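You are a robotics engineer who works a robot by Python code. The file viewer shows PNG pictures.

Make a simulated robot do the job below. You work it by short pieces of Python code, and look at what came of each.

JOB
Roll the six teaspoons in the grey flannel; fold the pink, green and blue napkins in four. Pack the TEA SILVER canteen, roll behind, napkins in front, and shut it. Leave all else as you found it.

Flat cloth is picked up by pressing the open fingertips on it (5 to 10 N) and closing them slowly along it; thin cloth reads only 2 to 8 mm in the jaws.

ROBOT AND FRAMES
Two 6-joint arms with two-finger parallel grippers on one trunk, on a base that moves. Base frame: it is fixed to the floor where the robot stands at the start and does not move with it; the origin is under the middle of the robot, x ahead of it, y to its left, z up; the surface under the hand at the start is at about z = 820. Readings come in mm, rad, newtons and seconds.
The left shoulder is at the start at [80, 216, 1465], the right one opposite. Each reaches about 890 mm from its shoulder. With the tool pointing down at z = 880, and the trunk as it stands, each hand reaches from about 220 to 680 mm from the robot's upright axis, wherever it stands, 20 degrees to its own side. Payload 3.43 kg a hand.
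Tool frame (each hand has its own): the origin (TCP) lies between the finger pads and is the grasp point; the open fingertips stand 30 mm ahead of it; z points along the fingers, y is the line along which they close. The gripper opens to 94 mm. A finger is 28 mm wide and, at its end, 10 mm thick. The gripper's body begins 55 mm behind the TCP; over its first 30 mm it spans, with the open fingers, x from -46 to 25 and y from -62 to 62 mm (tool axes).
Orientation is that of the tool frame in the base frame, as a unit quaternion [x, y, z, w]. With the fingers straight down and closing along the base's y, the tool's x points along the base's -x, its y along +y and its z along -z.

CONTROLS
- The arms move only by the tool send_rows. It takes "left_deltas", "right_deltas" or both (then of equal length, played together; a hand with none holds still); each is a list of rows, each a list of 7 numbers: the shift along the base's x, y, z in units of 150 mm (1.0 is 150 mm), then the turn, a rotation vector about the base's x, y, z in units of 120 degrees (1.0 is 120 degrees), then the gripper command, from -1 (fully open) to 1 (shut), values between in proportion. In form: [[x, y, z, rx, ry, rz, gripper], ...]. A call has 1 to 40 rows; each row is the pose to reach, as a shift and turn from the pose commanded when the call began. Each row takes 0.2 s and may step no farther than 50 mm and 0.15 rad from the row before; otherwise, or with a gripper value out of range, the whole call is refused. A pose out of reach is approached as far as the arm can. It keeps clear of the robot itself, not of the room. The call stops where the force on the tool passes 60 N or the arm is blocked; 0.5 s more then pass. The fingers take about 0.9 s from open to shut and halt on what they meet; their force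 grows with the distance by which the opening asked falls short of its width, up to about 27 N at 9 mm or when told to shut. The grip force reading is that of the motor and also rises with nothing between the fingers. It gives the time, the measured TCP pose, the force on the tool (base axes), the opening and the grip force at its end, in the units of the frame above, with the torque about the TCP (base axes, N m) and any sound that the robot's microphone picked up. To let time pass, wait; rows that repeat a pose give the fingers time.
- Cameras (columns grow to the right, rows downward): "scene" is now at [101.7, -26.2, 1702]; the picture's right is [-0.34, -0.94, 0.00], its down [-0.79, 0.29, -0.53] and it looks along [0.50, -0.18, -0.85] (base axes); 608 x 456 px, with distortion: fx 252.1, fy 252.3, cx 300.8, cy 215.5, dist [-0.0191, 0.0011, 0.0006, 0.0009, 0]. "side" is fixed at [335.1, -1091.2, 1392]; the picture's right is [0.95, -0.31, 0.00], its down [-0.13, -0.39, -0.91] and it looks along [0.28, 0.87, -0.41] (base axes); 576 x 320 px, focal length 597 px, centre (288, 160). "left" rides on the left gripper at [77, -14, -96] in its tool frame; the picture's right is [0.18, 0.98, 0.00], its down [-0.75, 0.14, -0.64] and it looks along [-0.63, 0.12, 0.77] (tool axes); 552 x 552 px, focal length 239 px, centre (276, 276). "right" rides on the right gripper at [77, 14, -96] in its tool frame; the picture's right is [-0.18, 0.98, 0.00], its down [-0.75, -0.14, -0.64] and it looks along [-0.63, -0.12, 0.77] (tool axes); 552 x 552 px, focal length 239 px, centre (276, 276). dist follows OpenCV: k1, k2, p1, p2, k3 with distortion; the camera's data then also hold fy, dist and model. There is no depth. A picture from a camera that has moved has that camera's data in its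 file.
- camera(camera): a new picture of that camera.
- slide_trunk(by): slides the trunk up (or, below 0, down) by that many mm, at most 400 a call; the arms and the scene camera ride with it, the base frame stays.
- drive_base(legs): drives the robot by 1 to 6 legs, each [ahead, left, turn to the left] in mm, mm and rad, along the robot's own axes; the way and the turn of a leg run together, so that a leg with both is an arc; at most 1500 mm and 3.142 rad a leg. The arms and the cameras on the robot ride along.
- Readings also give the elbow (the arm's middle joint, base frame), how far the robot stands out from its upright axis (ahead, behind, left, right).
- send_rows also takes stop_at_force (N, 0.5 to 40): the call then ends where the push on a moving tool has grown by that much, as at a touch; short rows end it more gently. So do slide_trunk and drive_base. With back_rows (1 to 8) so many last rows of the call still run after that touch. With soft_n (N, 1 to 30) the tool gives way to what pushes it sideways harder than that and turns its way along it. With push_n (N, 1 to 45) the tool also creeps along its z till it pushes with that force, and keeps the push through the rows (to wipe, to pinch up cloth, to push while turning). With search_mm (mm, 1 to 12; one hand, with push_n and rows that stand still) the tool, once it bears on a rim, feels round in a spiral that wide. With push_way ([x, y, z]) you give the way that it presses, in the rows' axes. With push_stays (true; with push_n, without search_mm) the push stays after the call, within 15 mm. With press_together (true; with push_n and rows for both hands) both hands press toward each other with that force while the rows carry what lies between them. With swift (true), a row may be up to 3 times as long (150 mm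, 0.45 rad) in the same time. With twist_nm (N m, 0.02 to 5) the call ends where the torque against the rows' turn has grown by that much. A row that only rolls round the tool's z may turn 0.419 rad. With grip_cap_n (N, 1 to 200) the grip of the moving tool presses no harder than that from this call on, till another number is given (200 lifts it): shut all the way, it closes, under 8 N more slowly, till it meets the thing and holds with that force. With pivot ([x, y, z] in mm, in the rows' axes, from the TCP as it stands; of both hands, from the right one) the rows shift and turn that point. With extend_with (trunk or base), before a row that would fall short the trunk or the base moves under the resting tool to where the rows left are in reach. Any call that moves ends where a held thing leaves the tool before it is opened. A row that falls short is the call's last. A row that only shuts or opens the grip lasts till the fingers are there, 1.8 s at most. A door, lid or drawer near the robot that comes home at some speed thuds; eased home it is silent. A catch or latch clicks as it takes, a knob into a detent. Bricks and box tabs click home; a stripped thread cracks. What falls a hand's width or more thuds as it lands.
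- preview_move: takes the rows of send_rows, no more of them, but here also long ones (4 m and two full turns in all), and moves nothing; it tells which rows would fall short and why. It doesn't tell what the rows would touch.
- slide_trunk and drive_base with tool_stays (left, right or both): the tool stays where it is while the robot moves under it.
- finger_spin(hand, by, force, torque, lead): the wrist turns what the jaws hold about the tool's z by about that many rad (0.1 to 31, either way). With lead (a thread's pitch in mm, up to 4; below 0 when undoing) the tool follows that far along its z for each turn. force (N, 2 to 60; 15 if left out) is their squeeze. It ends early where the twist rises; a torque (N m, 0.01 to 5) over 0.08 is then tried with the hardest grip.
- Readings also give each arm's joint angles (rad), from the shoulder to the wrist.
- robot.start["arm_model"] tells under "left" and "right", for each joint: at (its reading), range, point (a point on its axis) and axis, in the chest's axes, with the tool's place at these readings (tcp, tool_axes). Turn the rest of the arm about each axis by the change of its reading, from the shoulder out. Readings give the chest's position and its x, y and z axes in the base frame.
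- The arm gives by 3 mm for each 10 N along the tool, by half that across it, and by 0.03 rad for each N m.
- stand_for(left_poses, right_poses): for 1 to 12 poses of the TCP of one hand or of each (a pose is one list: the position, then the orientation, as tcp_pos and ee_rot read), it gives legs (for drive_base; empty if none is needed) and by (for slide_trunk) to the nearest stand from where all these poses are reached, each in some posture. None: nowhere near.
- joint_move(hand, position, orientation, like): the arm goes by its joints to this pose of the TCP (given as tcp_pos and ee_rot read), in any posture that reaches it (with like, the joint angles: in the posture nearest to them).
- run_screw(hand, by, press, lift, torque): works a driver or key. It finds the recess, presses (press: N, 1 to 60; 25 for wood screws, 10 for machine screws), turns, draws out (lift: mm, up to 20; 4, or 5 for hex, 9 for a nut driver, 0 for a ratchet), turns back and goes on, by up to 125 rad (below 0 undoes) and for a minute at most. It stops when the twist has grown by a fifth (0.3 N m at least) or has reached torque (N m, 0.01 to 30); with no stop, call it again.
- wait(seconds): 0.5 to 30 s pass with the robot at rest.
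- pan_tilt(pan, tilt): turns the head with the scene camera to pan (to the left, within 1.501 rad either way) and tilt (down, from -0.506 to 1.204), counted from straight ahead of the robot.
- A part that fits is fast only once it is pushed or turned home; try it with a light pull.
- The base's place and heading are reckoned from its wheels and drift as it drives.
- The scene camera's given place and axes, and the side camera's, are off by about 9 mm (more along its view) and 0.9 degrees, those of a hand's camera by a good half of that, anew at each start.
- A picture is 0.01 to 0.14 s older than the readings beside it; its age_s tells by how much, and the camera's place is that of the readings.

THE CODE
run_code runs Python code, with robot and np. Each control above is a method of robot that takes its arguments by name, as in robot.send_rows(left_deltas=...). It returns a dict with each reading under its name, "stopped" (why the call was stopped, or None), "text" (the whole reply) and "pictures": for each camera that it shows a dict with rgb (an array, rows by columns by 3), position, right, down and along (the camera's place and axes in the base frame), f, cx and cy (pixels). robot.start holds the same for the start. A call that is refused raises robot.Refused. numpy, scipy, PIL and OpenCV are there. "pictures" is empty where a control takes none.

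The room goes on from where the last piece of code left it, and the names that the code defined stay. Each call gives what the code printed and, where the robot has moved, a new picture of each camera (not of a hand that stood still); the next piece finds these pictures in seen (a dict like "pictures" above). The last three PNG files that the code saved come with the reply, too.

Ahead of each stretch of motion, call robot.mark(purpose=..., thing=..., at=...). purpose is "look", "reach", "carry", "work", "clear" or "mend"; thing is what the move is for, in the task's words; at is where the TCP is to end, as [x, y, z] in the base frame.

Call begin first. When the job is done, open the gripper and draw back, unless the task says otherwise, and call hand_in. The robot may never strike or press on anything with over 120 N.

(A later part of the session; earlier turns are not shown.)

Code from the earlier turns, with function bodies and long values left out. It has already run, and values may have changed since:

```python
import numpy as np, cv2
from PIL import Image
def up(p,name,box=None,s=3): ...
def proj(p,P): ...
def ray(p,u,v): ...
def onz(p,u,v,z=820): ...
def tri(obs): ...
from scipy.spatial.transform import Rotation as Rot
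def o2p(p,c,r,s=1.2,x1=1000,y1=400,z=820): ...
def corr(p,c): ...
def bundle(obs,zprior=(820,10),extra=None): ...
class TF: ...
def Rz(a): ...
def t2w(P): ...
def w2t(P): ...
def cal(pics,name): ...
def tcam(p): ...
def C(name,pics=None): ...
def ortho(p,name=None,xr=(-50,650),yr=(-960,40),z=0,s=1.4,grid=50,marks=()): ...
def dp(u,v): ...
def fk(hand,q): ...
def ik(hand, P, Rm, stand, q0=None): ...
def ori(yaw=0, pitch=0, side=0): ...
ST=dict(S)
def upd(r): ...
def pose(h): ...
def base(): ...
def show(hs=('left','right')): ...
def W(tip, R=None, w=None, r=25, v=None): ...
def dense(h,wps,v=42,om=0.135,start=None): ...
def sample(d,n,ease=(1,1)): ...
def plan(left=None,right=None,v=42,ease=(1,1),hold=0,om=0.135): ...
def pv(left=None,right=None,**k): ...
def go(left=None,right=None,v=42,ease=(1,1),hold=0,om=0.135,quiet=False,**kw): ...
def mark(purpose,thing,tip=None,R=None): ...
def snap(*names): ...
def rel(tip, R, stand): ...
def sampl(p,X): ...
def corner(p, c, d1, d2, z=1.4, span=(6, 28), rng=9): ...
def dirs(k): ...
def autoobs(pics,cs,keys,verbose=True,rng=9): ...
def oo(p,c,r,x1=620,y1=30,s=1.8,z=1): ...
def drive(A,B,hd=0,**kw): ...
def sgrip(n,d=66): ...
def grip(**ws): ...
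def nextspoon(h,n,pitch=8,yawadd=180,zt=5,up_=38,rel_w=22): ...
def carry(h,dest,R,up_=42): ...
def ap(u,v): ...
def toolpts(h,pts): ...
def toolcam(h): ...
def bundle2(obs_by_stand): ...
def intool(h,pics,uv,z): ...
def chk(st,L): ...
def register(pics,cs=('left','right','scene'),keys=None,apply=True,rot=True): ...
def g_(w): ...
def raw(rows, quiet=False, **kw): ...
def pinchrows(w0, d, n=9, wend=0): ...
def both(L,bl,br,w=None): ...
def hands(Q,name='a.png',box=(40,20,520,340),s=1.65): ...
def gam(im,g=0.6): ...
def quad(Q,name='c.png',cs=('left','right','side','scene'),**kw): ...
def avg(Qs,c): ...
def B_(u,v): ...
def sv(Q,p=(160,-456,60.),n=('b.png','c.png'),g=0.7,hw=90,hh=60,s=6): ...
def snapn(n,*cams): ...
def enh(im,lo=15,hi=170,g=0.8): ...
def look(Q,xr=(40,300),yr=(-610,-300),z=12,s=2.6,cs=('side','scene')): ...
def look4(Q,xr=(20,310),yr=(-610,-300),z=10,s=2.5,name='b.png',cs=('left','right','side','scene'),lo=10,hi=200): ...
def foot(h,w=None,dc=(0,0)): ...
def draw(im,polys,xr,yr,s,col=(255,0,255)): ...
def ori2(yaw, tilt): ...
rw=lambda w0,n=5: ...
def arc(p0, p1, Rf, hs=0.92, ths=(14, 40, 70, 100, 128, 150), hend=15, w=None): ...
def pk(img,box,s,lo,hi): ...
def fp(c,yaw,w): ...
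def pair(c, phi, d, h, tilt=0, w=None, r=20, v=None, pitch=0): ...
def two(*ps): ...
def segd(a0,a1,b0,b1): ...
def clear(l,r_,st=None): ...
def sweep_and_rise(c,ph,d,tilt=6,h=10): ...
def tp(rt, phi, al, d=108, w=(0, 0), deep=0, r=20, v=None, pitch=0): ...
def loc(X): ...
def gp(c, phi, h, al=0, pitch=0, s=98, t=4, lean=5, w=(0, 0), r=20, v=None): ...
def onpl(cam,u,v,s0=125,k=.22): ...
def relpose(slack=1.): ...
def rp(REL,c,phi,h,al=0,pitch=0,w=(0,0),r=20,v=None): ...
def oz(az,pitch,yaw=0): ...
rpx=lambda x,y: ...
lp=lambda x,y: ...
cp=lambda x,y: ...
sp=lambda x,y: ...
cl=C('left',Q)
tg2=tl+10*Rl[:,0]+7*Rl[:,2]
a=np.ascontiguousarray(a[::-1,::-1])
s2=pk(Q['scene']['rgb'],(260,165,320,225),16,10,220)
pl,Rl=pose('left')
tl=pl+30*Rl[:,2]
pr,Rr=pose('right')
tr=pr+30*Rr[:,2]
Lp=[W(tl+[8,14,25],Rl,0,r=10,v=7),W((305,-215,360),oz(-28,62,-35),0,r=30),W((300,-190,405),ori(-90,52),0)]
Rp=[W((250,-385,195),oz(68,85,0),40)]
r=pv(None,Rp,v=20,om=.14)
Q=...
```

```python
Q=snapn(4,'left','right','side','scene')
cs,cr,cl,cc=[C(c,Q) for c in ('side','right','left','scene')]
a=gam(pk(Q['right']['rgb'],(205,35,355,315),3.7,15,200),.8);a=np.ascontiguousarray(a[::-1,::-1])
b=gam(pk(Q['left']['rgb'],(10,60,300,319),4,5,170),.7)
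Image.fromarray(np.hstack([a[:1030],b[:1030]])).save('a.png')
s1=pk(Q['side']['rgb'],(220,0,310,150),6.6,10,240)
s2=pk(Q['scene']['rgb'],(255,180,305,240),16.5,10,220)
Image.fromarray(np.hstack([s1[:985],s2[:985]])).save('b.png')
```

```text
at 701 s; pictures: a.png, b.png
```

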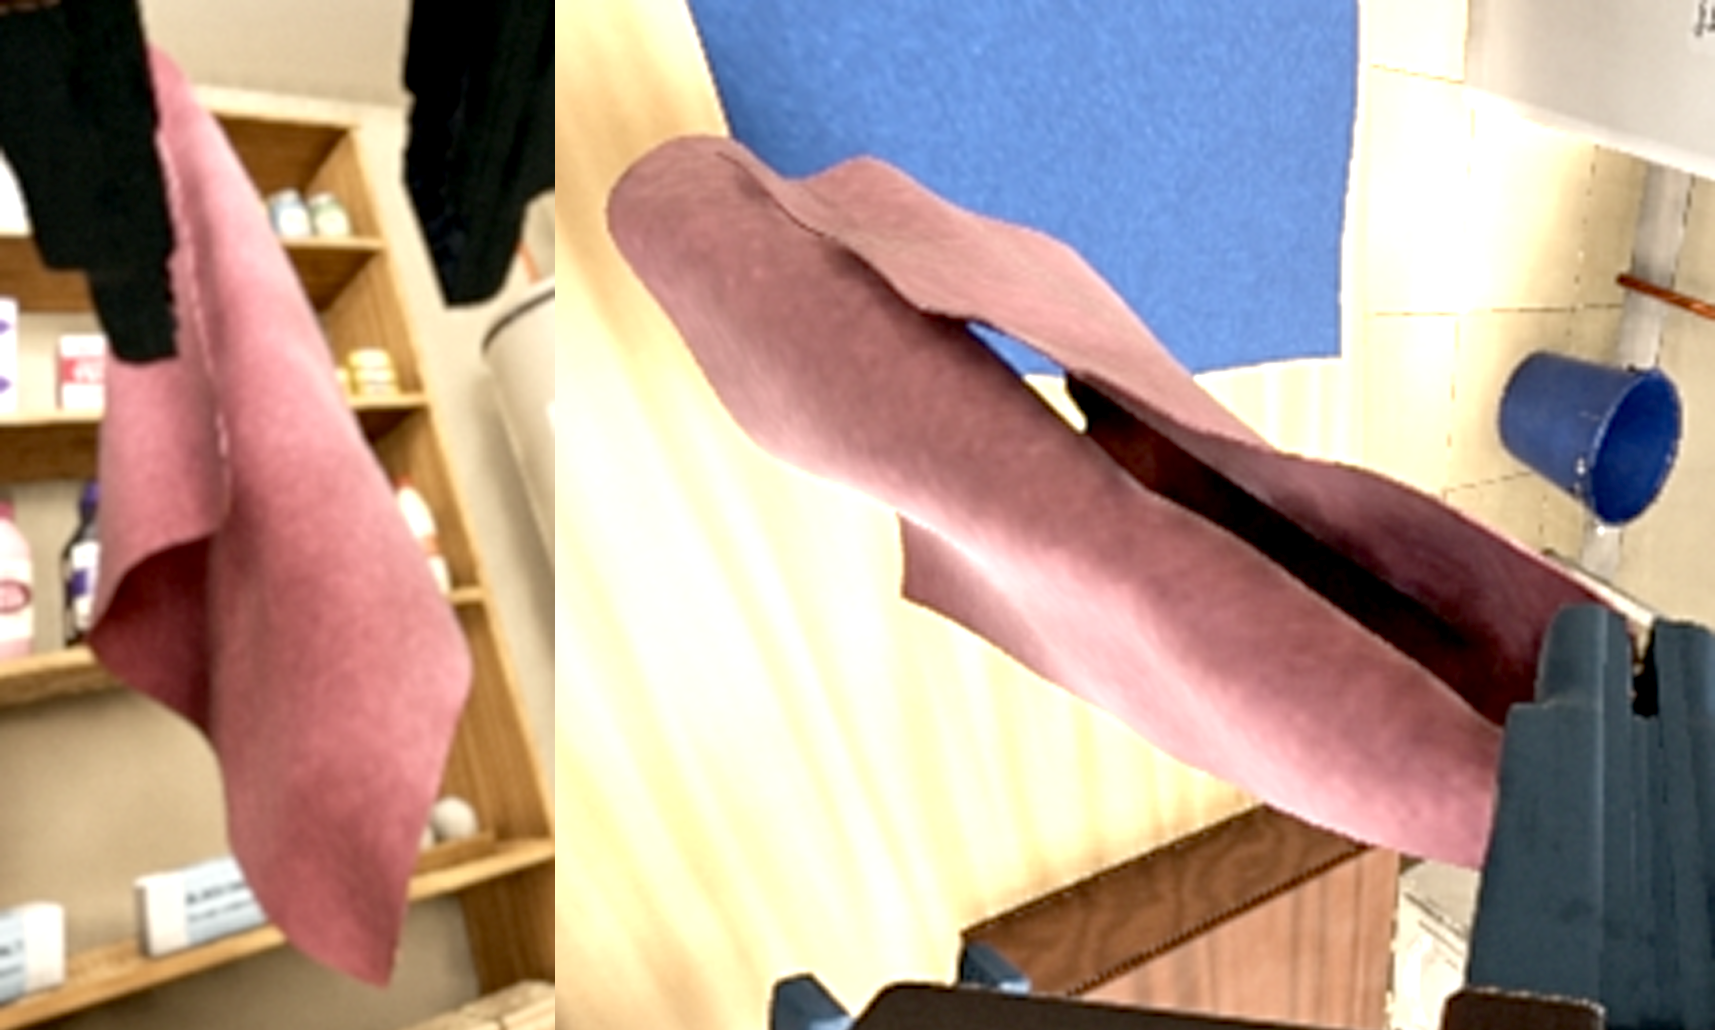

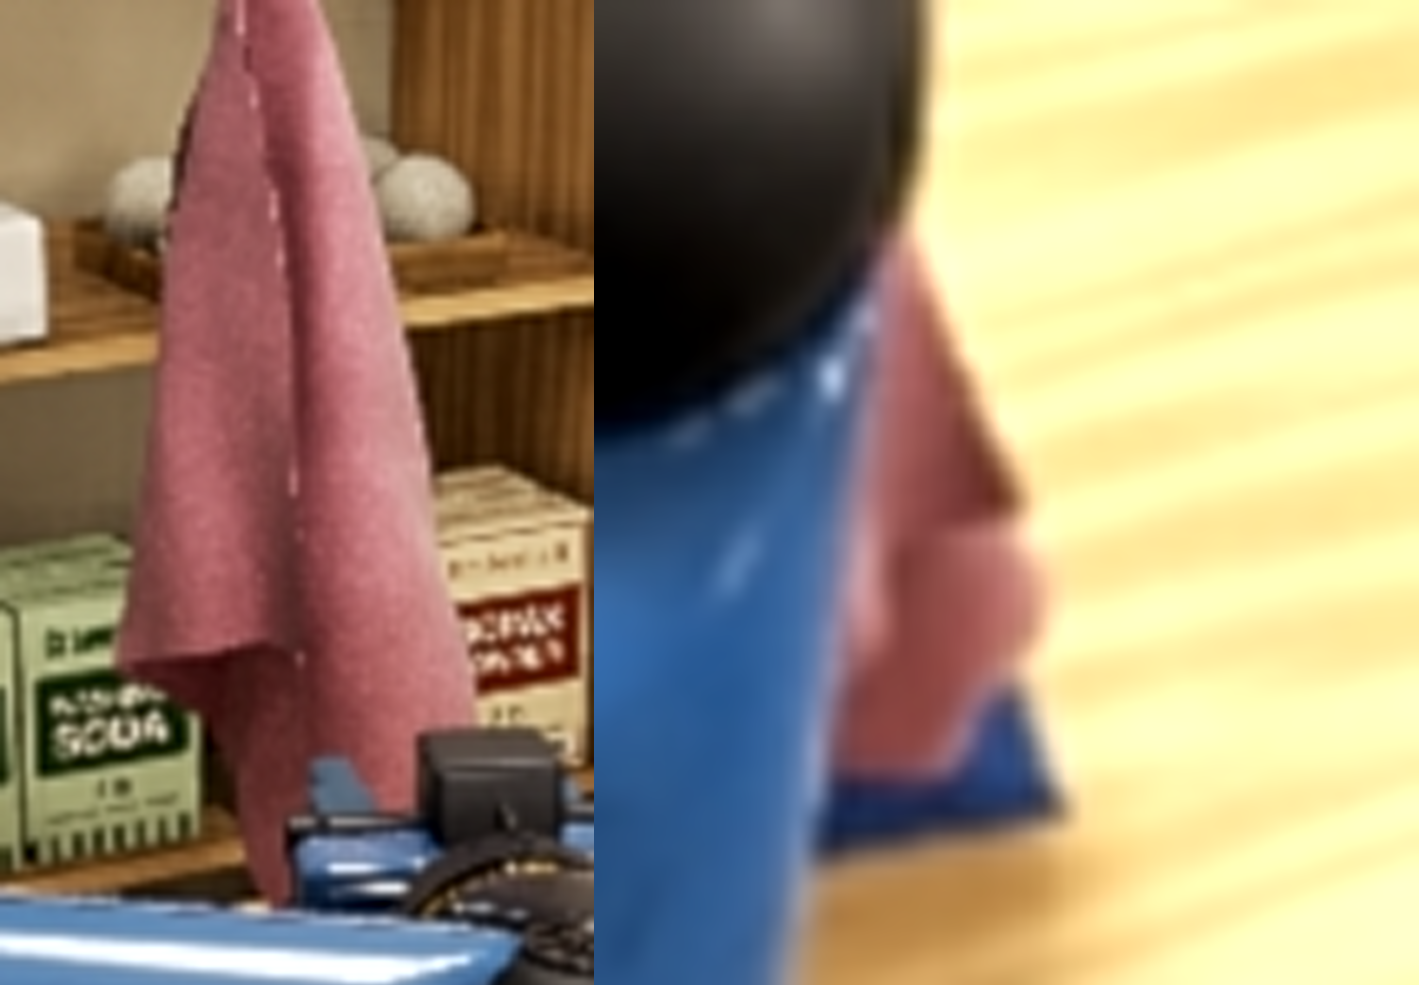

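```python
rpx=lambda x,y:(355-x/3.7,315-y/3.7);sp=lambda x,y:(220+x/6.6,y/6.6);lp=lambda x,y:(10+(x-555)/4,60+y/4);cp=lambda x,y:(255+(x-594)/16.5,180+y/16.5)
pl,Rl=pose('left');tl=pl+30*Rl[:,2]
for n,ob in (('corner',[(cr,*rpx(228,525)),(cs,*sp(300,665)),(cl,*lp(903,595))]),('corner2',[(cr,*rpx(228,525)),(cs,*sp(300,665))]),('corner3',[(cr,*rpx(228,525)),(cl,*lp(903,595))]),('fold',[(cr,*rpx(88,640)),(cs,*sp(115,665))]),('bottom',[(cr,*rpx(388,985)),(cl,*lp(865,158))])):
    X,e=tri(ob);print(n,X.round(),round(np.linalg.norm(X-tl)),e,(proj(cc,X)-[255,180])*16.5+[594,0])
for uv in (rpx(200,540),rpx(170,545),rpx(130,570),rpx(222,440),rpx(205,340)):
    d=ray(cr,*uv);print([ ( (cr['position']+k*d).round().tolist(),((proj(cs,cr['position']+k*d)-[220,0])*6.6).round().tolist()) for k in (270,290,310,330)])
```

```text
corner [ 280. -260.  191.] 226 [array([-0.2,  5.5]), array([-0.1,  2.1]), array([-0.9, -2.6])] [1021.965  536.394]
corner2 [ 286. -246.  190.] 223 [array([-1.5,  0.7]), array([-0.8,  0.2])] [944.445 537.696]
corner3 [ 280. -264.  186.] 232 [array([-1.8,  1.5]), array([-2.6, -0.8])] [1045.008  546.172]
fold [ 257. -179.  175.] 235 [array([-0.6,  0.5]), array([-0.4,  0.2])] [668.839 800.26 ]
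bottom [ 339. -185.   74.] 334 [array([-1.7,  1.6]), array([-2.4, -1.1])] [666.143 720.486]
[([273.0, -253.0, 184.0], [267.0, 698.0]), ([279.0, -235.0, 189.0], [257.0, 664.0]), ([285.0, -216.0, 193.0], [246.0, 631.0]), ([292.0, -198.0, 197.0], [236.0, 599.0])]
[([265.0, -251.0, 185.0], [240.0, 699.0]), ([271.0, -232.0, 189.0], [228.0, 665.0]), ([276.0, -213.0, 193.0], [216.0, 632.0]), ([282.0, -194.0, 197.0], [204.0, 600.0])]
[([254.0, -247.0, 180.0], [203.0, 715.0]), ([259.0, -228.0, 184.0], [188.0, 682.0]), ([264.0, -209.0, 188.0], [174.0, 650.0]), ([269.0, -190.0, 192.0], [161.0, 618.0])]
[([280.0, -262.0, 209.0], [302.0, 626.0]), ([287.0, -245.0, 215.0], [294.0, 587.0]), ([294.0, -227.0, 221.0], [285.0, 549.0]), ([300.0, -209.0, 226.0], [277.0, 512.0])]
[([276.0, -271.0, 236.0], [304.0, 548.0]), ([282.0, -254.0, 244.0], [295.0, 504.0]), ([289.0, -237.0, 251.0], [287.0, 461.0]), ([295.0, -220.0, 259.0], [279.0, 418.0])]
at 701 s; pictures: none, as the robot has not moved
```

```python
Rg=oz(79,87,0);tg=np.array([280,-234,203.])
pre=tg-48*Rg[:,2]
r=pv(None,[W(pre,Rg,30),W(tg,Rg,30)],v=20);assert 'every row' in r['text']
mark('mend','pink napkin',tg,Rg)
go(None,[W(pre,Rg,30)],v=22)
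cr0=cr
Q=snapn(3,'left','right','side','scene')
cs,cr,cl,cc=[C(c,Q) for c in ('side','right','left','scene')]
a=gam(pk(Q['right']['rgb'],(190,110,370,320),4.9,15,200),.8);a=np.ascontiguousarray(a[::-1,::-1])
b=gam(pk(Q['left']['rgb'],(40,130,210,300),6.05,5,170),.7)
Image.fromarray(np.hstack([a[:1025],b[:1025]])).save('a.png')
```

```text
10 rows: every row is in reach
["right joints allow a turn about the tool's z of: [4.538, -1.396]"]
right tcp [ 265.4 -310.1  207.2] tip [ 271.1 -280.7  205.5] z [ 0.19  0.98 -0.06] x [-0.01 -0.06 -1.  ] w 30.4 gf 0.2 F [ 2.4 -1.2 -1.1] q [ 0.33  0.22  0.    1.31  1.51 -1.71 -1.62]
base [-263.048 -152.129   -0.002  -29.8  ] t 703.2 stopped None
at 703 s; pictures: scene, right, side, a.png
```

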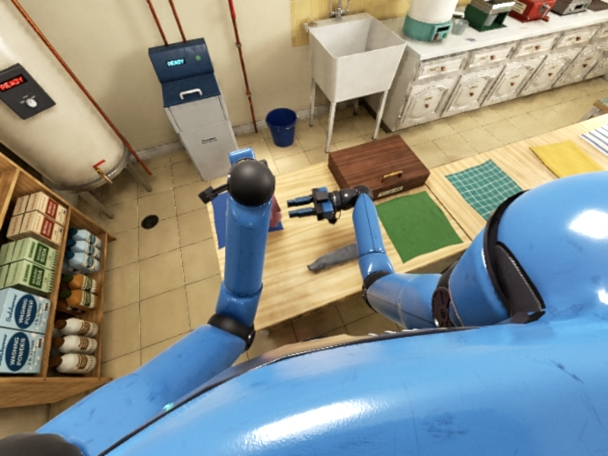

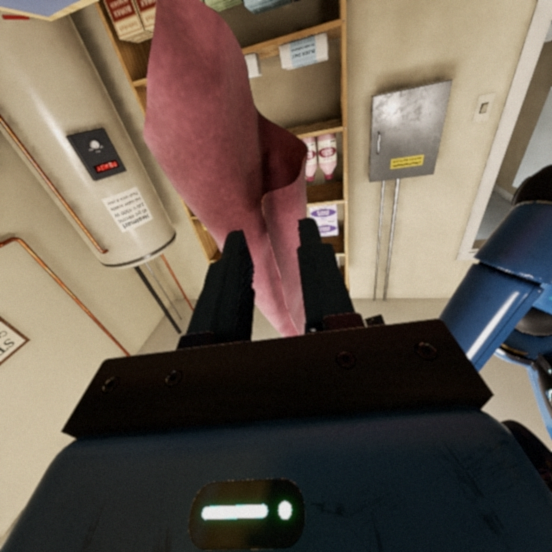

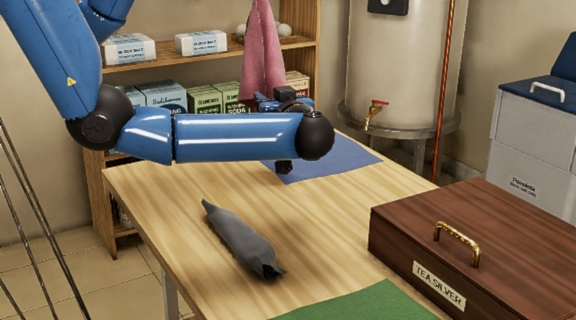

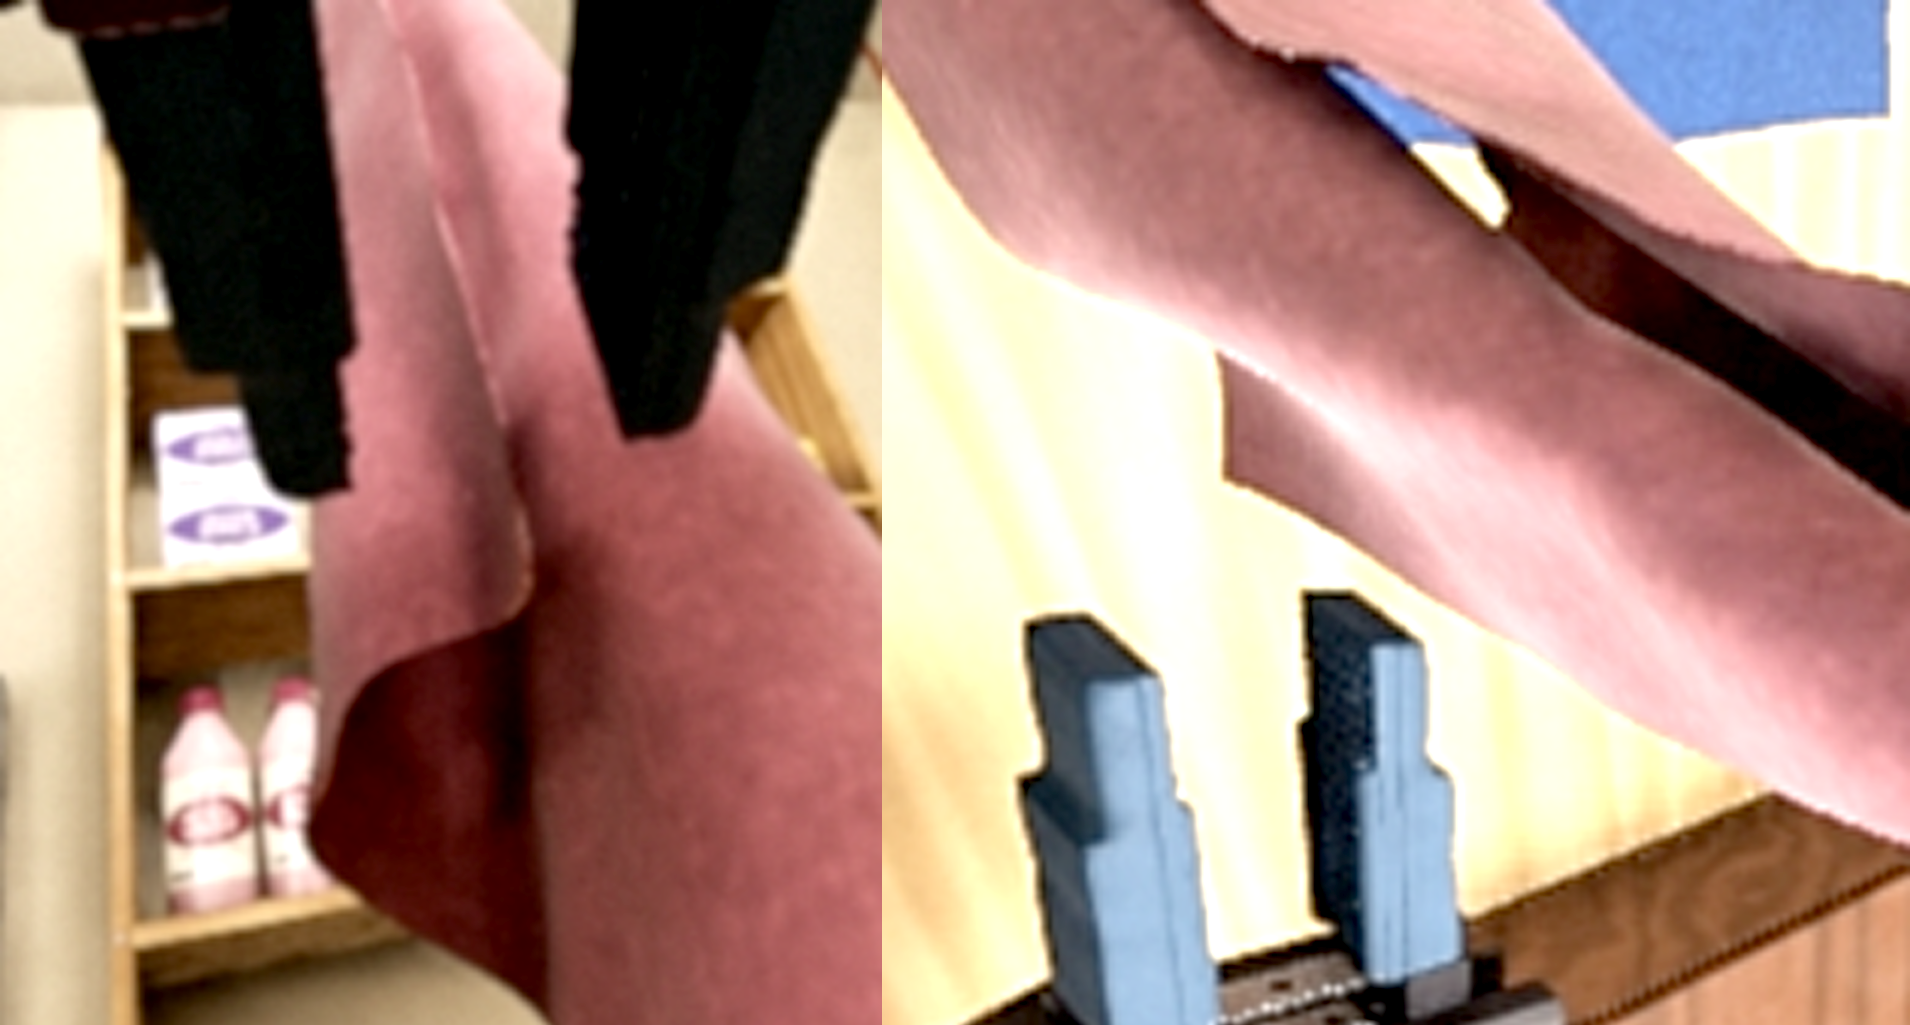

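```python
pr,Rr=pose('right');tr=pr+30*Rr[:,2]
lp=lambda x,y:(40+(x-882)/6.05,130+y/6.05)
for sg in (1,-1):
    for dx in (14,-14):
        X=tr+sg*17*Rr[:,1]+dx*Rr[:,0];print(sg,dx,((proj(cl,X)-[40,130])*6.05+[882,0]).round())
for uv in ((530,575),(522,610)):
    X,e=tri([(cr,370-uv[0]/4.9,320-uv[1]/4.9),(cl,*lp(1225,480))]);print(X.round(),(Rr.T@(X-tr)).round(),e)
```

```text
1 14 [1085.  595.]
1 -14 [1161.  661.]
-1 14 [1304.  575.]
-1 -14 [1382.  633.]
[ 280. -265.  187.] [18. -5. 18.] [array([-1.6,  1.5]), array([-1.6, -0.5])]
[ 279. -266.  183.] [21. -5. 18.] [array([-3.9,  3.5]), array([-3.6, -1.1])]
at 703 s; pictures: none, as the robot has not moved
```

```python
tg=tr+44*Rr[:,2]+3*Rr[:,0]-2*Rr[:,1]
mark('mend','pink napkin',tg,Rr)
go(None,[W(tg,Rr,26)],v=10)
grip(right=0)
Q=snapn(2,'left','right','side','scene')
a=gam(pk(Q['right']['rgb'],(170,90,390,320),4.46,15,200),.7);a=np.ascontiguousarray(a[::-1,::-1])
b=gam(pk(Q['left']['rgb'],(40,130,210,300),6.05,5,170),.7)
Image.fromarray(np.hstack([a[:1025],b[:1025]])).save('a.png')
```

```text
["right joints allow a turn about the tool's z of: [4.538, -1.222]"]
right tcp [ 275.4 -267.8  202.2] tip [ 281.  -238.4  200.5] z [ 0.19  0.98 -0.06] x [-0.01 -0.06 -1.  ] w 27.3 gf 0.0 F [ 0.5 -3.8 -2. ] q [ 0.23  0.22  0.    1.3   1.51 -1.61 -1.63]
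base [-263.048 -152.129   -0.002  -29.8  ] t 704.8 stopped None
['left_mean force: [-0.67, -1.02, 0.31]', 'right_mean force: [1.25, -2.69, -2.37]']
right tcp [ 275.9 -267.7  201.5] tip [ 281.6 -238.3  199.8] z [ 0.19  0.98 -0.06] x [-0.01 -0.06 -1.  ] w 1.8 gf 27.3 F [ 0.8 -2.7 -2.3] q [ 0.23  0.22  0.    1.29  1.51 -1.61 -1.63]
base [-263.048 -152.129   -0.002  -29.8  ] t 705.8 stopped None
at 707 s; pictures: scene, right, side
```

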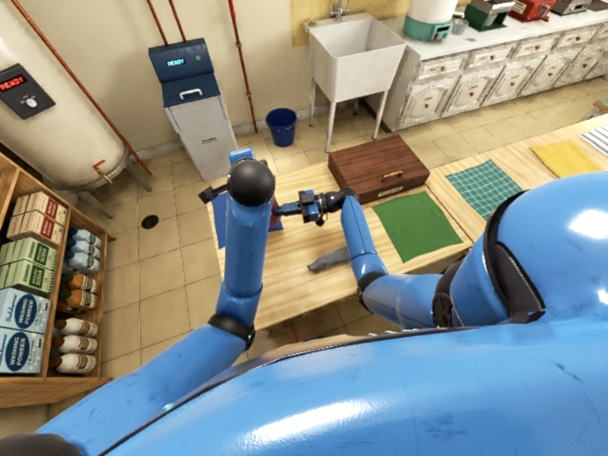

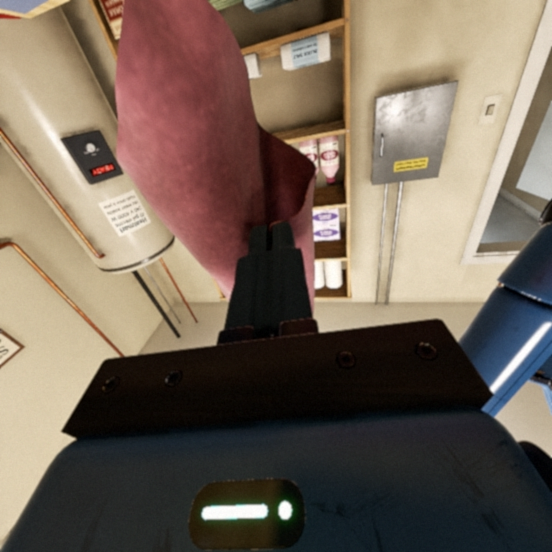

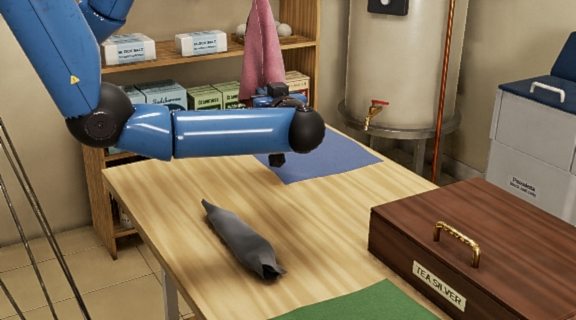

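```python
def cl2(st,l,r):
    c=clear(l,r,np.array(st,float));return f"{c[0]} L{c[1][0]}{c[1][1]} R{c[2][0]}{c[2][1]}"
for st in ([-350,-200,0,60],[-350,-200,0,120],[-350,-260,0,90],[-350,-140,0,90]):
    print(st)
    for B,h,t,p in ((-130,262,0,0),(-130,262,0,12),(-280,130,0,0),(-170,12,22,0),(-260,12,-22,0)):
        print('   ',B,h,t,p,cl2(st,*pair((107,B),90,224,h,tilt=t,pitch=p)))
    for A,h,p in ((0,4,60),(-30,250,50),(130,120,30)):
        print('  E1',A,h,p,cl2(st,*pair((A,-215),0,104,h,pitch=p)))
print(ST['trunk travel left (down, up)'])
```

```text
[-350, -200, 0, 60]
    -130 262 0 0 64 L0[ 1.49 -1.99 -2.85] R26[ 2.   -2.01  0.82]
    -130 262 0 12 65 L0[ 1.68 -1.85 -2.85] R3[ 2.06 -2.01  0.83]
    -280 130 0 0 127 L0[ 0.7  -1.41 -2.6 ] R0[ 1.92 -1.76  0.47]
    -170 12 22 0 164 L4[ 0.13 -0.85  3.  ] R0[ 0.96 -1.55  0.94]
    -260 12 -22 0 172 L66[ 0.22 -1.04 -2.38] R0[ 1.51 -1.26  0.14]
  E1 0 4 60 104 L0[ 1.14 -1.    0.47] R0[ 1.19 -0.94  0.47]
  E1 -30 250 50 104 L0[ 2.27 -1.48 -0.39] R0[ 2.32 -1.41 -0.4 ]
  E1 130 120 30 104 L0[ 1.7  -1.2  -0.96] R0[ 1.74 -1.18 -1.04]
[-350, -200, 0, 120]
    -130 262 0 0 64 L0[ 1.36 -1.82 -2.85] R0[ 1.84 -1.97  0.82]
    -130 262 0 12 68 L0[ 1.55 -1.68 -2.84] R0[ 1.93 -1.84  0.87]
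    -280 130 0 0 159 L10[ 0.22 -1.04 -2.6 ] R0[ 1.73 -1.58  0.47]
    -170 12 22 0 160 L39[ 0.21 -0.73  3.  ] R0[ 0.33 -1.17  1.04]
    -260 12 -22 0 177 L97[ 0.22 -0.89 -2.36] R0[ 1.22 -1.07  0.05]
  E1 0 4 60 104 L0[ 0.62 -0.95  0.83] R0[ 0.72 -0.91  0.82]
  E1 -30 250 50 104 L0[ 2.08 -1.35 -0.25] R0[ 2.13 -1.28 -0.26]
  E1 130 120 30 104 L0[ 1.48 -1.01 -0.9 ] R0[ 1.52 -0.99 -0.99]
[-350, -260, 0, 90]
    -130 262 0 0 39 L0[ 1.49 -1.93 -2.97] R1[ 1.74 -2.01  0.92]
    -130 262 0 12 40 L0[ 1.68 -1.78 -2.96] R0[ 1.83 -1.91  0.94]
    -280 130 0 0 113 L0[ 0.79 -1.39 -2.69] R0[ 1.75 -1.67  0.64]
    -170 12 22 0 151 L16[ 0.22 -0.86  2.92] R6[ 0.22 -1.18  1.09]
    -260 12 -22 0 171 L62[ 0.22 -0.98 -2.43] R0[ 1.32 -1.09  0.29]
  E1 0 4 60 104 L0[ 1.04 -0.86  0.63] R0[ 0.85 -1.    0.63]
  E1 -30 250 50 104 L0[ 2.26 -1.25 -0.36] R0[ 2.13 -1.47 -0.31]
  E1 130 120 30 104 L0[ 1.67 -1.06 -1.11] R0[ 1.54 -1.13 -0.85]
[-350, -140, 0, 90]
    -130 262 0 0 87 L0[ 1.33 -1.86 -2.74] R14[ 2.05 -2.01  0.7 ]
    -130 262 0 12 90 L0[ 1.53 -1.74 -2.73] R0[ 2.13 -1.93  0.74]
    -280 130 0 0 161 L19[ 0.22 -1.07 -2.51] R0[ 1.89 -1.66  0.28]
    -170 12 22 0 169 L33[ 0.1 -0.7  3. ] R0[ 1.01 -1.47  0.87]
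    -260 12 -22 0 179 L103[ 0.22 -0.94 -2.32] R0[ 1.39 -1.25 -0.11]
  E1 0 4 60 104 L0[ 0.75 -1.03  0.65] R0[ 1.08 -0.76  0.66]
  E1 -30 250 50 104 L0[ 2.07 -1.51 -0.31] R0[ 2.29 -1.13 -0.42]
  E1 130 120 30 104 L0[ 1.48 -1.14 -0.78] R0[ 1.7  -1.04 -1.22]
[-766.0, 74.0]
at 707 s; pictures: none, as the robot has not moved
```

```python
for st in ([-300,-130,0,20],[-300,-130,0,44],[-290,-100,0,30],[-320,-120,0,20],[-263,-152,0,20]):
    print(st)
    for B,h,t,p,ph in ((-150,255,0,20,90),(-175,228,0,15,90),(-275,130,0,6,90),(-220,70,10,3,90),(-170,12,15,0,90)):
        print('   ',B,h,t,p,cl2(st,*pair((105,B),ph,222,h,tilt=t,pitch=p)))
```

```text
[-300, -130, 0, 20]
    -150 255 0 20 104 L0[ 1.86 -1.87 -2.64] R5[ 2.46 -2.01  0.8 ]
    -175 228 0 15 115 L0[ 1.71 -1.85 -2.59] R0[ 2.43 -2.    0.73]
    -275 130 0 6 147 L0[ 1.06 -1.56 -2.42] R0[ 2.25 -1.73  0.35]
    -220 70 10 3 121 L0[ 1.11 -1.4  -2.6 ] R0[ 1.94 -1.75  0.67]
    -170 12 15 0 113 L0[ 0.95 -1.25 -2.79] R0[ 1.58 -1.69  0.83]
[-300, -130, 0, 44]
    -150 255 0 20 106 L0[ 1.82 -1.8  -2.63] R0[ 2.4  -1.95  0.82]
    -175 228 0 15 117 L0[ 1.67 -1.78 -2.58] R0[ 2.37 -1.91  0.75]
    -275 130 0 6 148 L0[ 0.97 -1.48 -2.42] R0[ 2.18 -1.65  0.35]
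    -220 70 10 3 126 L0[ 1.   -1.31 -2.61] R0[ 1.86 -1.67  0.68]
    -170 12 15 0 126 L0[ 0.8  -1.15 -2.82] R0[ 1.49 -1.61  0.84]
[-290, -100, 0, 30]
    -150 255 0 20 116 L0[ 1.81 -1.84 -2.57] R0[ 2.5  -1.98  0.78]
    -175 228 0 15 127 L0[ 1.66 -1.81 -2.53] R0[ 2.47 -1.93  0.69]
    -275 130 0 6 156 L0[ 0.94 -1.49 -2.37] R0[ 2.26 -1.67  0.22]
    -220 70 10 3 134 L0[ 1.02 -1.34 -2.55] R0[ 1.96 -1.69  0.61]
    -170 12 15 0 128 L0[ 0.86 -1.18 -2.74] R0[ 1.62 -1.65  0.79]
[-320, -120, 0, 20]
    -150 255 0 20 104 L0[ 1.78 -1.84 -2.64] R2[ 2.44 -2.01  0.72]
    -175 228 0 15 115 L0[ 1.62 -1.81 -2.59] R0[ 2.41 -1.98  0.65]
    -275 130 0 6 146 L0[ 0.91 -1.49 -2.43] R0[ 2.22 -1.75  0.27]
    -220 70 10 3 123 L0[ 0.97 -1.35 -2.61] R0[ 1.92 -1.74  0.59]
    -170 12 15 0 120 L0[ 0.79 -1.19 -2.8 ] R0[ 1.57 -1.68  0.77]
[-263, -152, 0, 20]
    -150 255 0 20 103 L0[ 2.01 -1.91 -2.65] R11[ 2.46 -2.01  0.95]
    -175 228 0 15 115 L0[ 1.87 -1.9  -2.6 ] R3[ 2.44 -2.01  0.9 ]
    -275 130 0 6 148 L0[ 1.3  -1.65 -2.42] R0[ 2.3  -1.71  0.53]
    -220 70 10 3 119 L0[ 1.32 -1.47 -2.59] R0[ 1.96 -1.77  0.83]
    -170 12 15 0 103 L0[ 1.17 -1.33 -2.78] R0[ 1.6  -1.71  0.96]
at 707 s; pictures: none, as the robot has not moved
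```

```python
mark('carry','pink napkin',(105,-140,262),ori(0,20))
drive(-315,-122,0)
upd(robot.slide_trunk(by=66));show()
```

```text
[]
left tcp [ 220.7 -156.3  425.6] tip [ 244.5 -156.5  407.3] z [ 0.79 -0.   -0.61] x [ 0.  1. -0.] w 1.8 gf 26.8 F [0.2 0.5 1. ] q [-0.71  0.43  0.    2.14 -0.55 -1.77 -1.21]
right tcp [ 221.1 -234.3  203.5] tip [ 226.8 -204.9  201.7] z [ 0.19  0.98 -0.06] x [-0.01 -0.06 -1.  ] w 1.8 gf 27.0 F [ 2.5 -1.6 -1.9] q [ 0.23  0.22  0.    1.29  1.51 -1.61 -1.63]
base [-308.803 -121.038   -0.005  -29.8  ] t 708.3 stopped None
left tcp [ 224.8 -158.7  488.8] tip [ 248.5 -158.7  470.4] z [ 0.79 -0.   -0.61] x [0. 1. 0.] w 1.8 gf 26.7 F [-0.2 -0.4  0.9] q [-0.71  0.43  0.    2.14 -0.55 -1.77 -1.2 ]
right tcp [ 224.4 -236.6  267.1] tip [ 230.1 -207.2  265.4] z [ 0.19  0.98 -0.06] x [-0.01 -0.06 -1.  ] w 1.8 gf 27.4 F [ 2.6 -0.5 -1.7] q [ 0.23  0.22  0.    1.29  1.51 -1.61 -1.63]
base [-308.803 -121.038   -0.005   36.4  ] t 709.9 stopped None
at 710 s; pictures: scene, right, left, side
```

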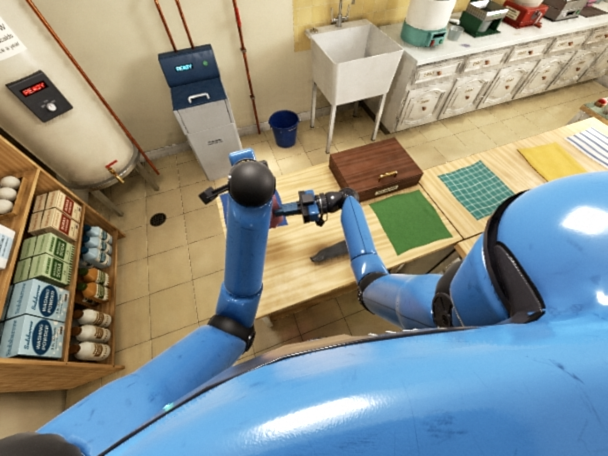

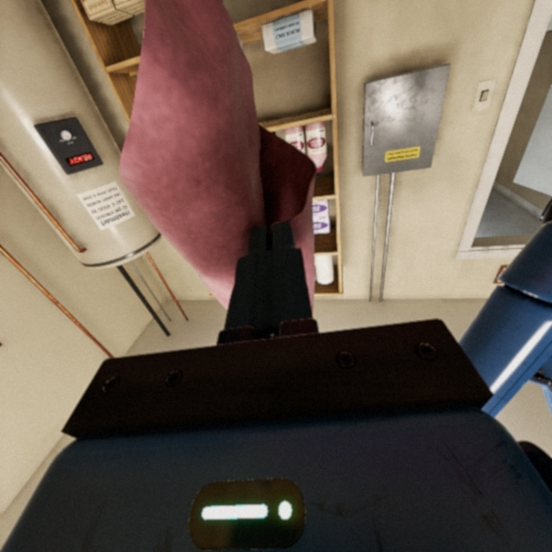

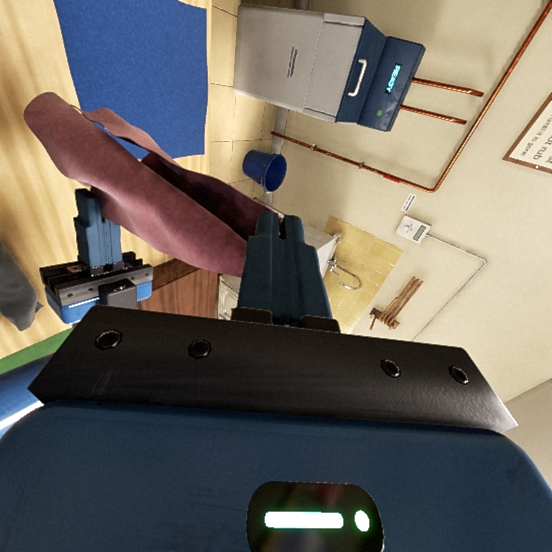

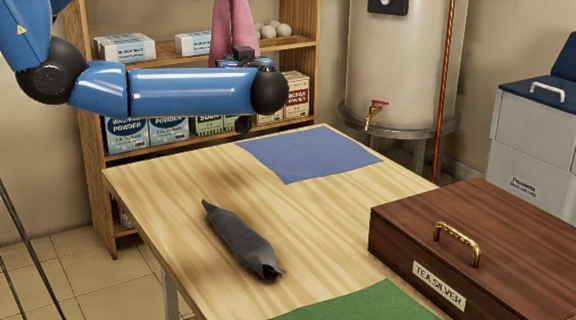

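```python
from scipy.spatial.transform import Slerp
def mixR(R1,R2,k): return Slerp([0,1],Rot.from_matrix([R1,R2]))(k).as_matrix()
pl,Rl=pose('left');pr,Rr=pose('right')
w2=pair((172,-150),48,200,292,w=0,pitch=26,r=30);w3=pair((105,-105),90,214,264,w=0,pitch=19)
w1=(W((256,-112,385),mixR(Rl,w2[0]['R'],.5),0,r=30),W((178,-228,275),mixR(Rr,w2[1]['R'],.5),0,r=30))
w25=pair((132,-128),70,208,276,w=0,pitch=22,r=30)
ps=[w1,w2,w25,w3]
for p in ps: print(round(np.linalg.norm(p[0]['tip']-p[1]['tip'])),clear(*p))
L,R=two(*ps);r=pv(L,R,v=22,om=.12)
rest=[pair((105,-150),90,216,230,w=0,pitch=16),pair((105,-205),90,218,203,w=0,pitch=12),pair((105,-272),90,220,118,w=0,pitch=5),pair((105,-215),90,220,64,tilt=8,w=0,pitch=2),pair((105,-166),90,220,14,tilt=16,w=0)]
for p in rest: print(clear(*p))
```

```text
178 (232, (0, array([ 2.1 , -1.79, -1.64])), (0, array([ 2.11, -1.51, -0.99])))
200 (174, (0, array([ 1.94, -1.8 , -2.05])), (0, array([ 2.43, -1.9 , -0.36])))
208 (138, (0, array([ 1.91, -1.84, -2.4 ])), (0, array([ 2.43, -1.98,  0.27])))
214 (88, (0, array([ 1.9 , -1.87, -2.71])), (5, array([ 2.34, -2.01,  0.83])))
21 rows: right hand would fall short: row 20, 21 (row 20: joint 5 at its end (1 is at the shoulder); short by 8.0 mm and 0.035 rad; no clear posture reaches the last pose from here; it does with the base 0.0 mm ahead and 100.0 to the left; with extend_with the robot looks for a place from which the rows are in reach)
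(107, (0, array([ 1.72, -1.8 , -2.62])), (0, array([ 2.35, -1.94,  0.75])))
(126, (0, array([ 1.48, -1.73, -2.52])), (0, array([ 2.35, -1.86,  0.59])))
(147, (0, array([ 0.87, -1.44, -2.42])), (0, array([ 2.14, -1.67,  0.3 ])))
(128, (0, array([ 0.92, -1.32, -2.6 ])), (0, array([ 1.86, -1.67,  0.61])))
(121, (0, array([ 0.81, -1.16, -2.82])), (0, array([ 1.5 , -1.65,  0.81])))
at 711 s; pictures: scene, side
```

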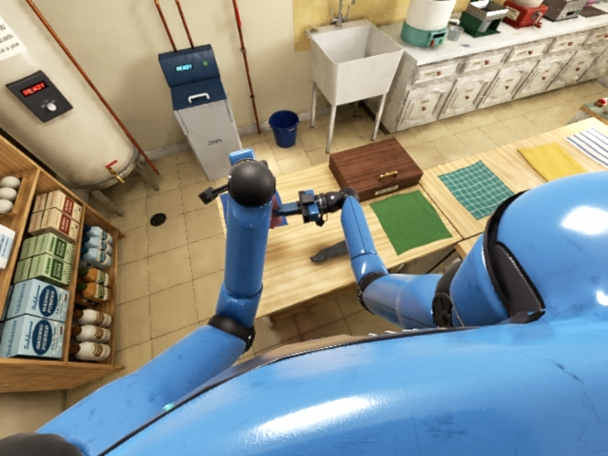

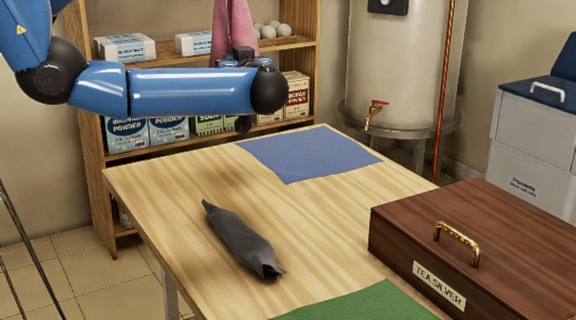

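```python
w3=pair((105,-124),90,214,256,w=0,pitch=22)
w25=pair((134,-135),70,208,272,w=0,pitch=24,r=30)
ps=[w1,w2,w25,w3];print(clear(*w3))
L,R=two(*ps);r=pv(L,R,v=22,om=.12);assert 'every row' in r['text']
mark('carry','pink napkin',w3[1]['tip'],w3[1]['R'])
go(L,R,v=22,om=.12)
Q=snapn(1,'left','right','side','scene')
up(Q['side'],'b.png',(60,10,300,230),4)
```

```text
(95, (0, array([ 1.88, -1.79, -2.66])), (0, array([ 2.37, -1.96,  0.82])))
20 rows: every row is in reach
["left joints allow a turn about the tool's z of: [0.349, -5.585]", "right joints allow a turn about the tool's z of: [0.349, -0.175]"]
left tcp [ 200.4 -123.2  284.7] tip [ 211.6 -123.2  256.9] z [ 0.37 -0.   -0.93] x [0.93 0.01 0.37] w 1.8 gf 27.2 F [ 0.7 -0.1  0.7] q [-0.55  0.25  0.    1.87 -0.2  -1.79 -2.66]
right tcp [ -13.1 -124.2  284. ] tip [  -1.8 -124.2  256.2] z [ 0.38 -0.   -0.93] x [-0.93 -0.   -0.38] w 1.8 gf 26.9 F [ 1.4 -0.5 -0.9] q [-0.99 -0.16  0.    2.36 -0.34 -1.96  0.81]
base [-308.803 -121.038   -0.005   36.4  ] t 716.0 stopped None
at 717 s; pictures: scene, right, left, side, b.png
```

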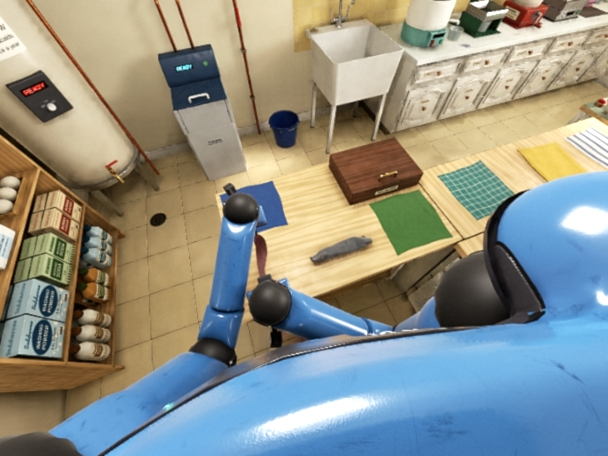

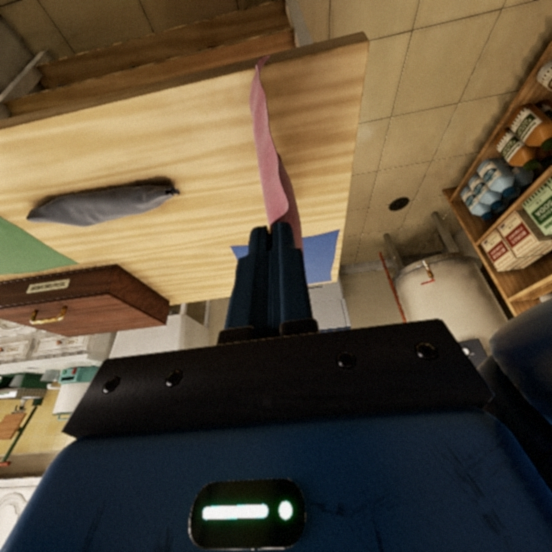

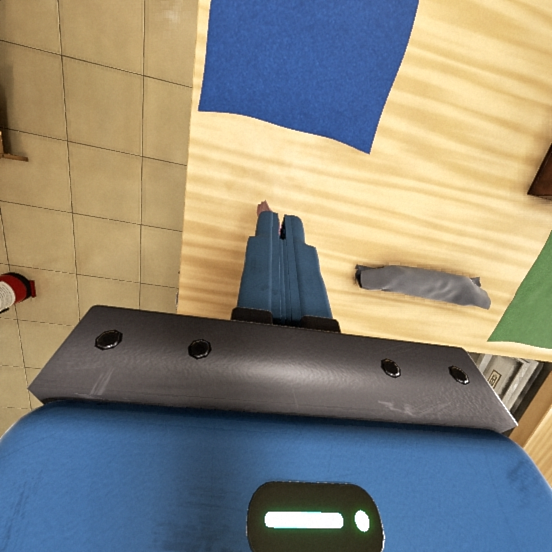

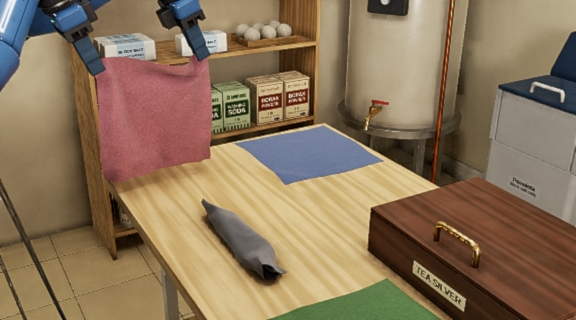

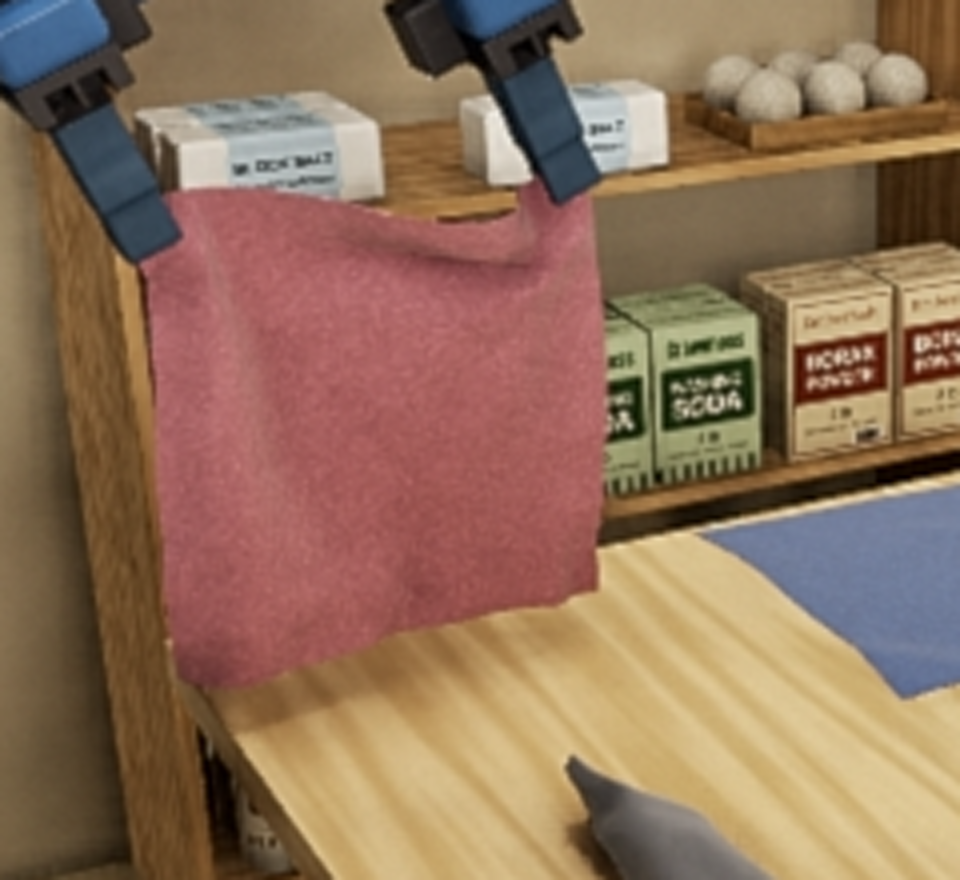

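```python
Q=snapn(4,'left','right','side','scene')
cs,cr,cl,cc=[C(c,Q) for c in ('side','right','left','scene')]
def onB(cam,u,v,B):
    d=ray(cam,u,v);return cam['position']+d*(B-cam['position'][1])/d[1]
As=np.arange(-60,280,.4);Hs=np.arange(300,-20,-.4)
G=np.stack([*np.meshgrid(As,Hs)],-1);X=np.stack([G[...,0],np.full(G.shape[:2],-124.),G[...,1]],-1)
uv=(proj(cs,X)-.5).astype(np.float32);im=cv2.remap(cs['rgb'],uv[...,0],uv[...,1],cv2.INTER_CUBIC)
for a in range(-50,280,25):
    x=int((a+60)/.4);cv2.line(im,(x,0),(x,im.shape[0]),(0,200,200),1);cv2.putText(im,str(a),(x+2,12),0,.4,(255,255,0),1)
for h in range(0,300,25):
    y=int((300-h)/.4);cv2.line(im,(0,y),(im.shape[1],y),(0,200,200),1);cv2.putText(im,str(h),(2,y-2),0,.4,(255,255,0),1)
Image.fromarray(np.hstack([im,gam(pk(Q['right']['rgb'],(200,40,340,240),4,10,200),.8)[:im.shape[0]]])).save('a.png')
print(tri([(cs,107.5,181),(cr,268,60)]))
```

```text
(array([  -8.922, -114.185,   27.601]), [array([ 0.7, -0.4]), array([-0.3, -2.1])])
at 717 s; pictures: a.png
```

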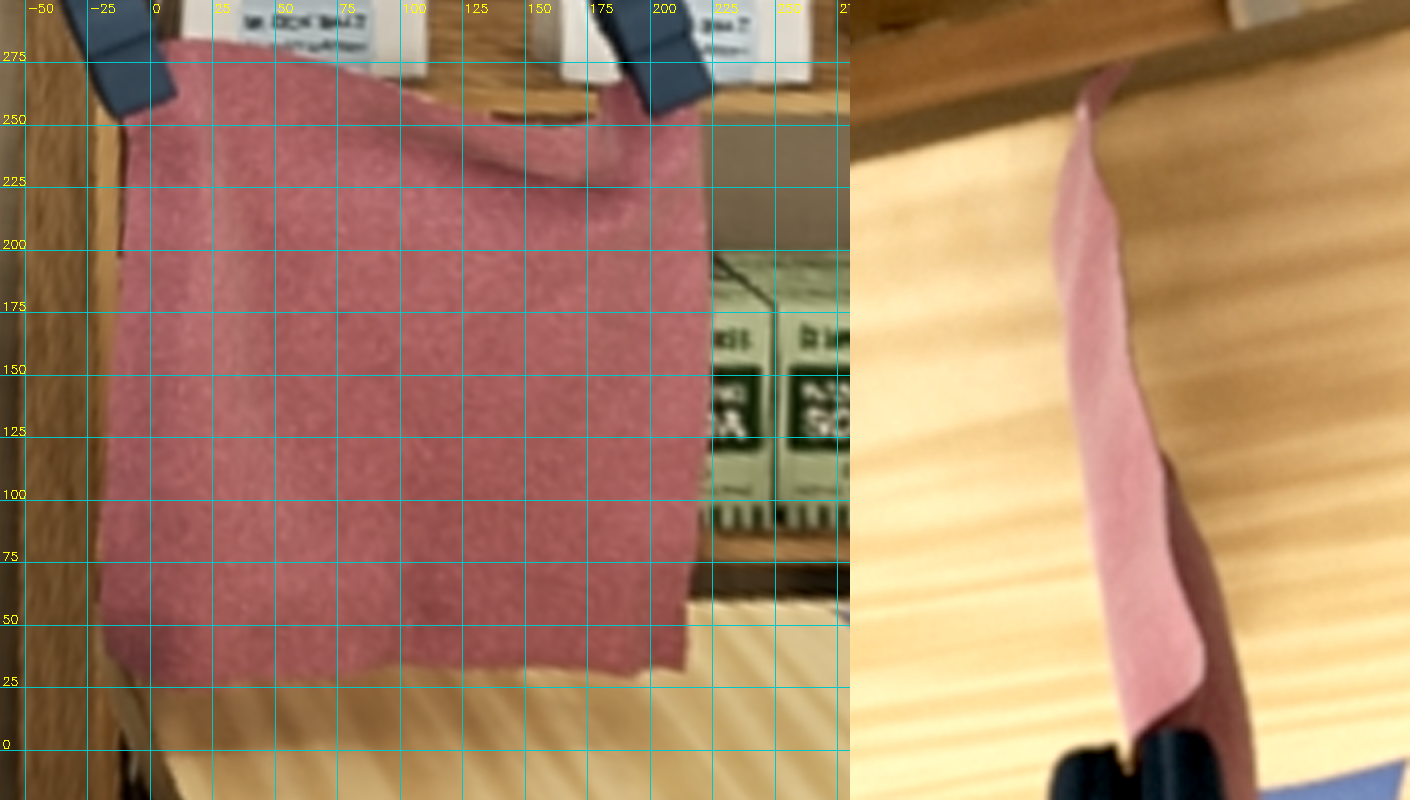

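```python
ps=[pair((105,-134),90,217,236,w=0,pitch=19,r=8),pair((104,-184),90,221,210,w=0,pitch=13,r=15),pair((104,-226),90,223,170,w=0,pitch=8,r=20),pair((104,-272),90,224,113,w=0,pitch=3)]
print([clear(*p)[0] for p in ps])
L,R=two(*ps);r=pv(L,R,v=14);assert 'every row' in r['text']
mark('work','pink napkin',ps[-1][1]['tip'],ps[-1][1]['R'])
go(L,R,v=14)
Q=snapn(3,'left','right','side','scene')
look4(Q,xr=(-50,290),yr=(-330,-70),z=1,s=2.4,name='b.png',lo=10,hi=235)
```

```text
[102, 121, 135, 150]
17 rows: every row is in reach
["left joints allow a turn about the tool's z of: [0.524, -5.411]", "right joints allow a turn about the tool's z of: [2.618, -3.316]"]
left tcp [ 214.2 -272.8  142.9] tip [ 215.7 -272.8  112.9] z [ 0.05  0.   -1.  ] x [1.   0.   0.05] w 1.8 gf 27.3 F [ 0.7 -0.7  0.3] q [-0.7   0.69  0.    0.76 -0.03 -1.41 -2.43]
right tcp [  -9.6 -272.3  143.3] tip [  -8.  -272.2  113.3] z [ 0.05  0.   -1.  ] x [-1.   -0.   -0.05] w 1.8 gf 27.3 F [ 2.   1.1 -0.7] q [-0.3  -0.38  0.    2.12 -0.01 -1.69  0.29]
base [-308.803 -121.038   -0.005   36.4  ] t 721.2 stopped None
at 722 s; pictures: scene, right, left, side, b.png
```

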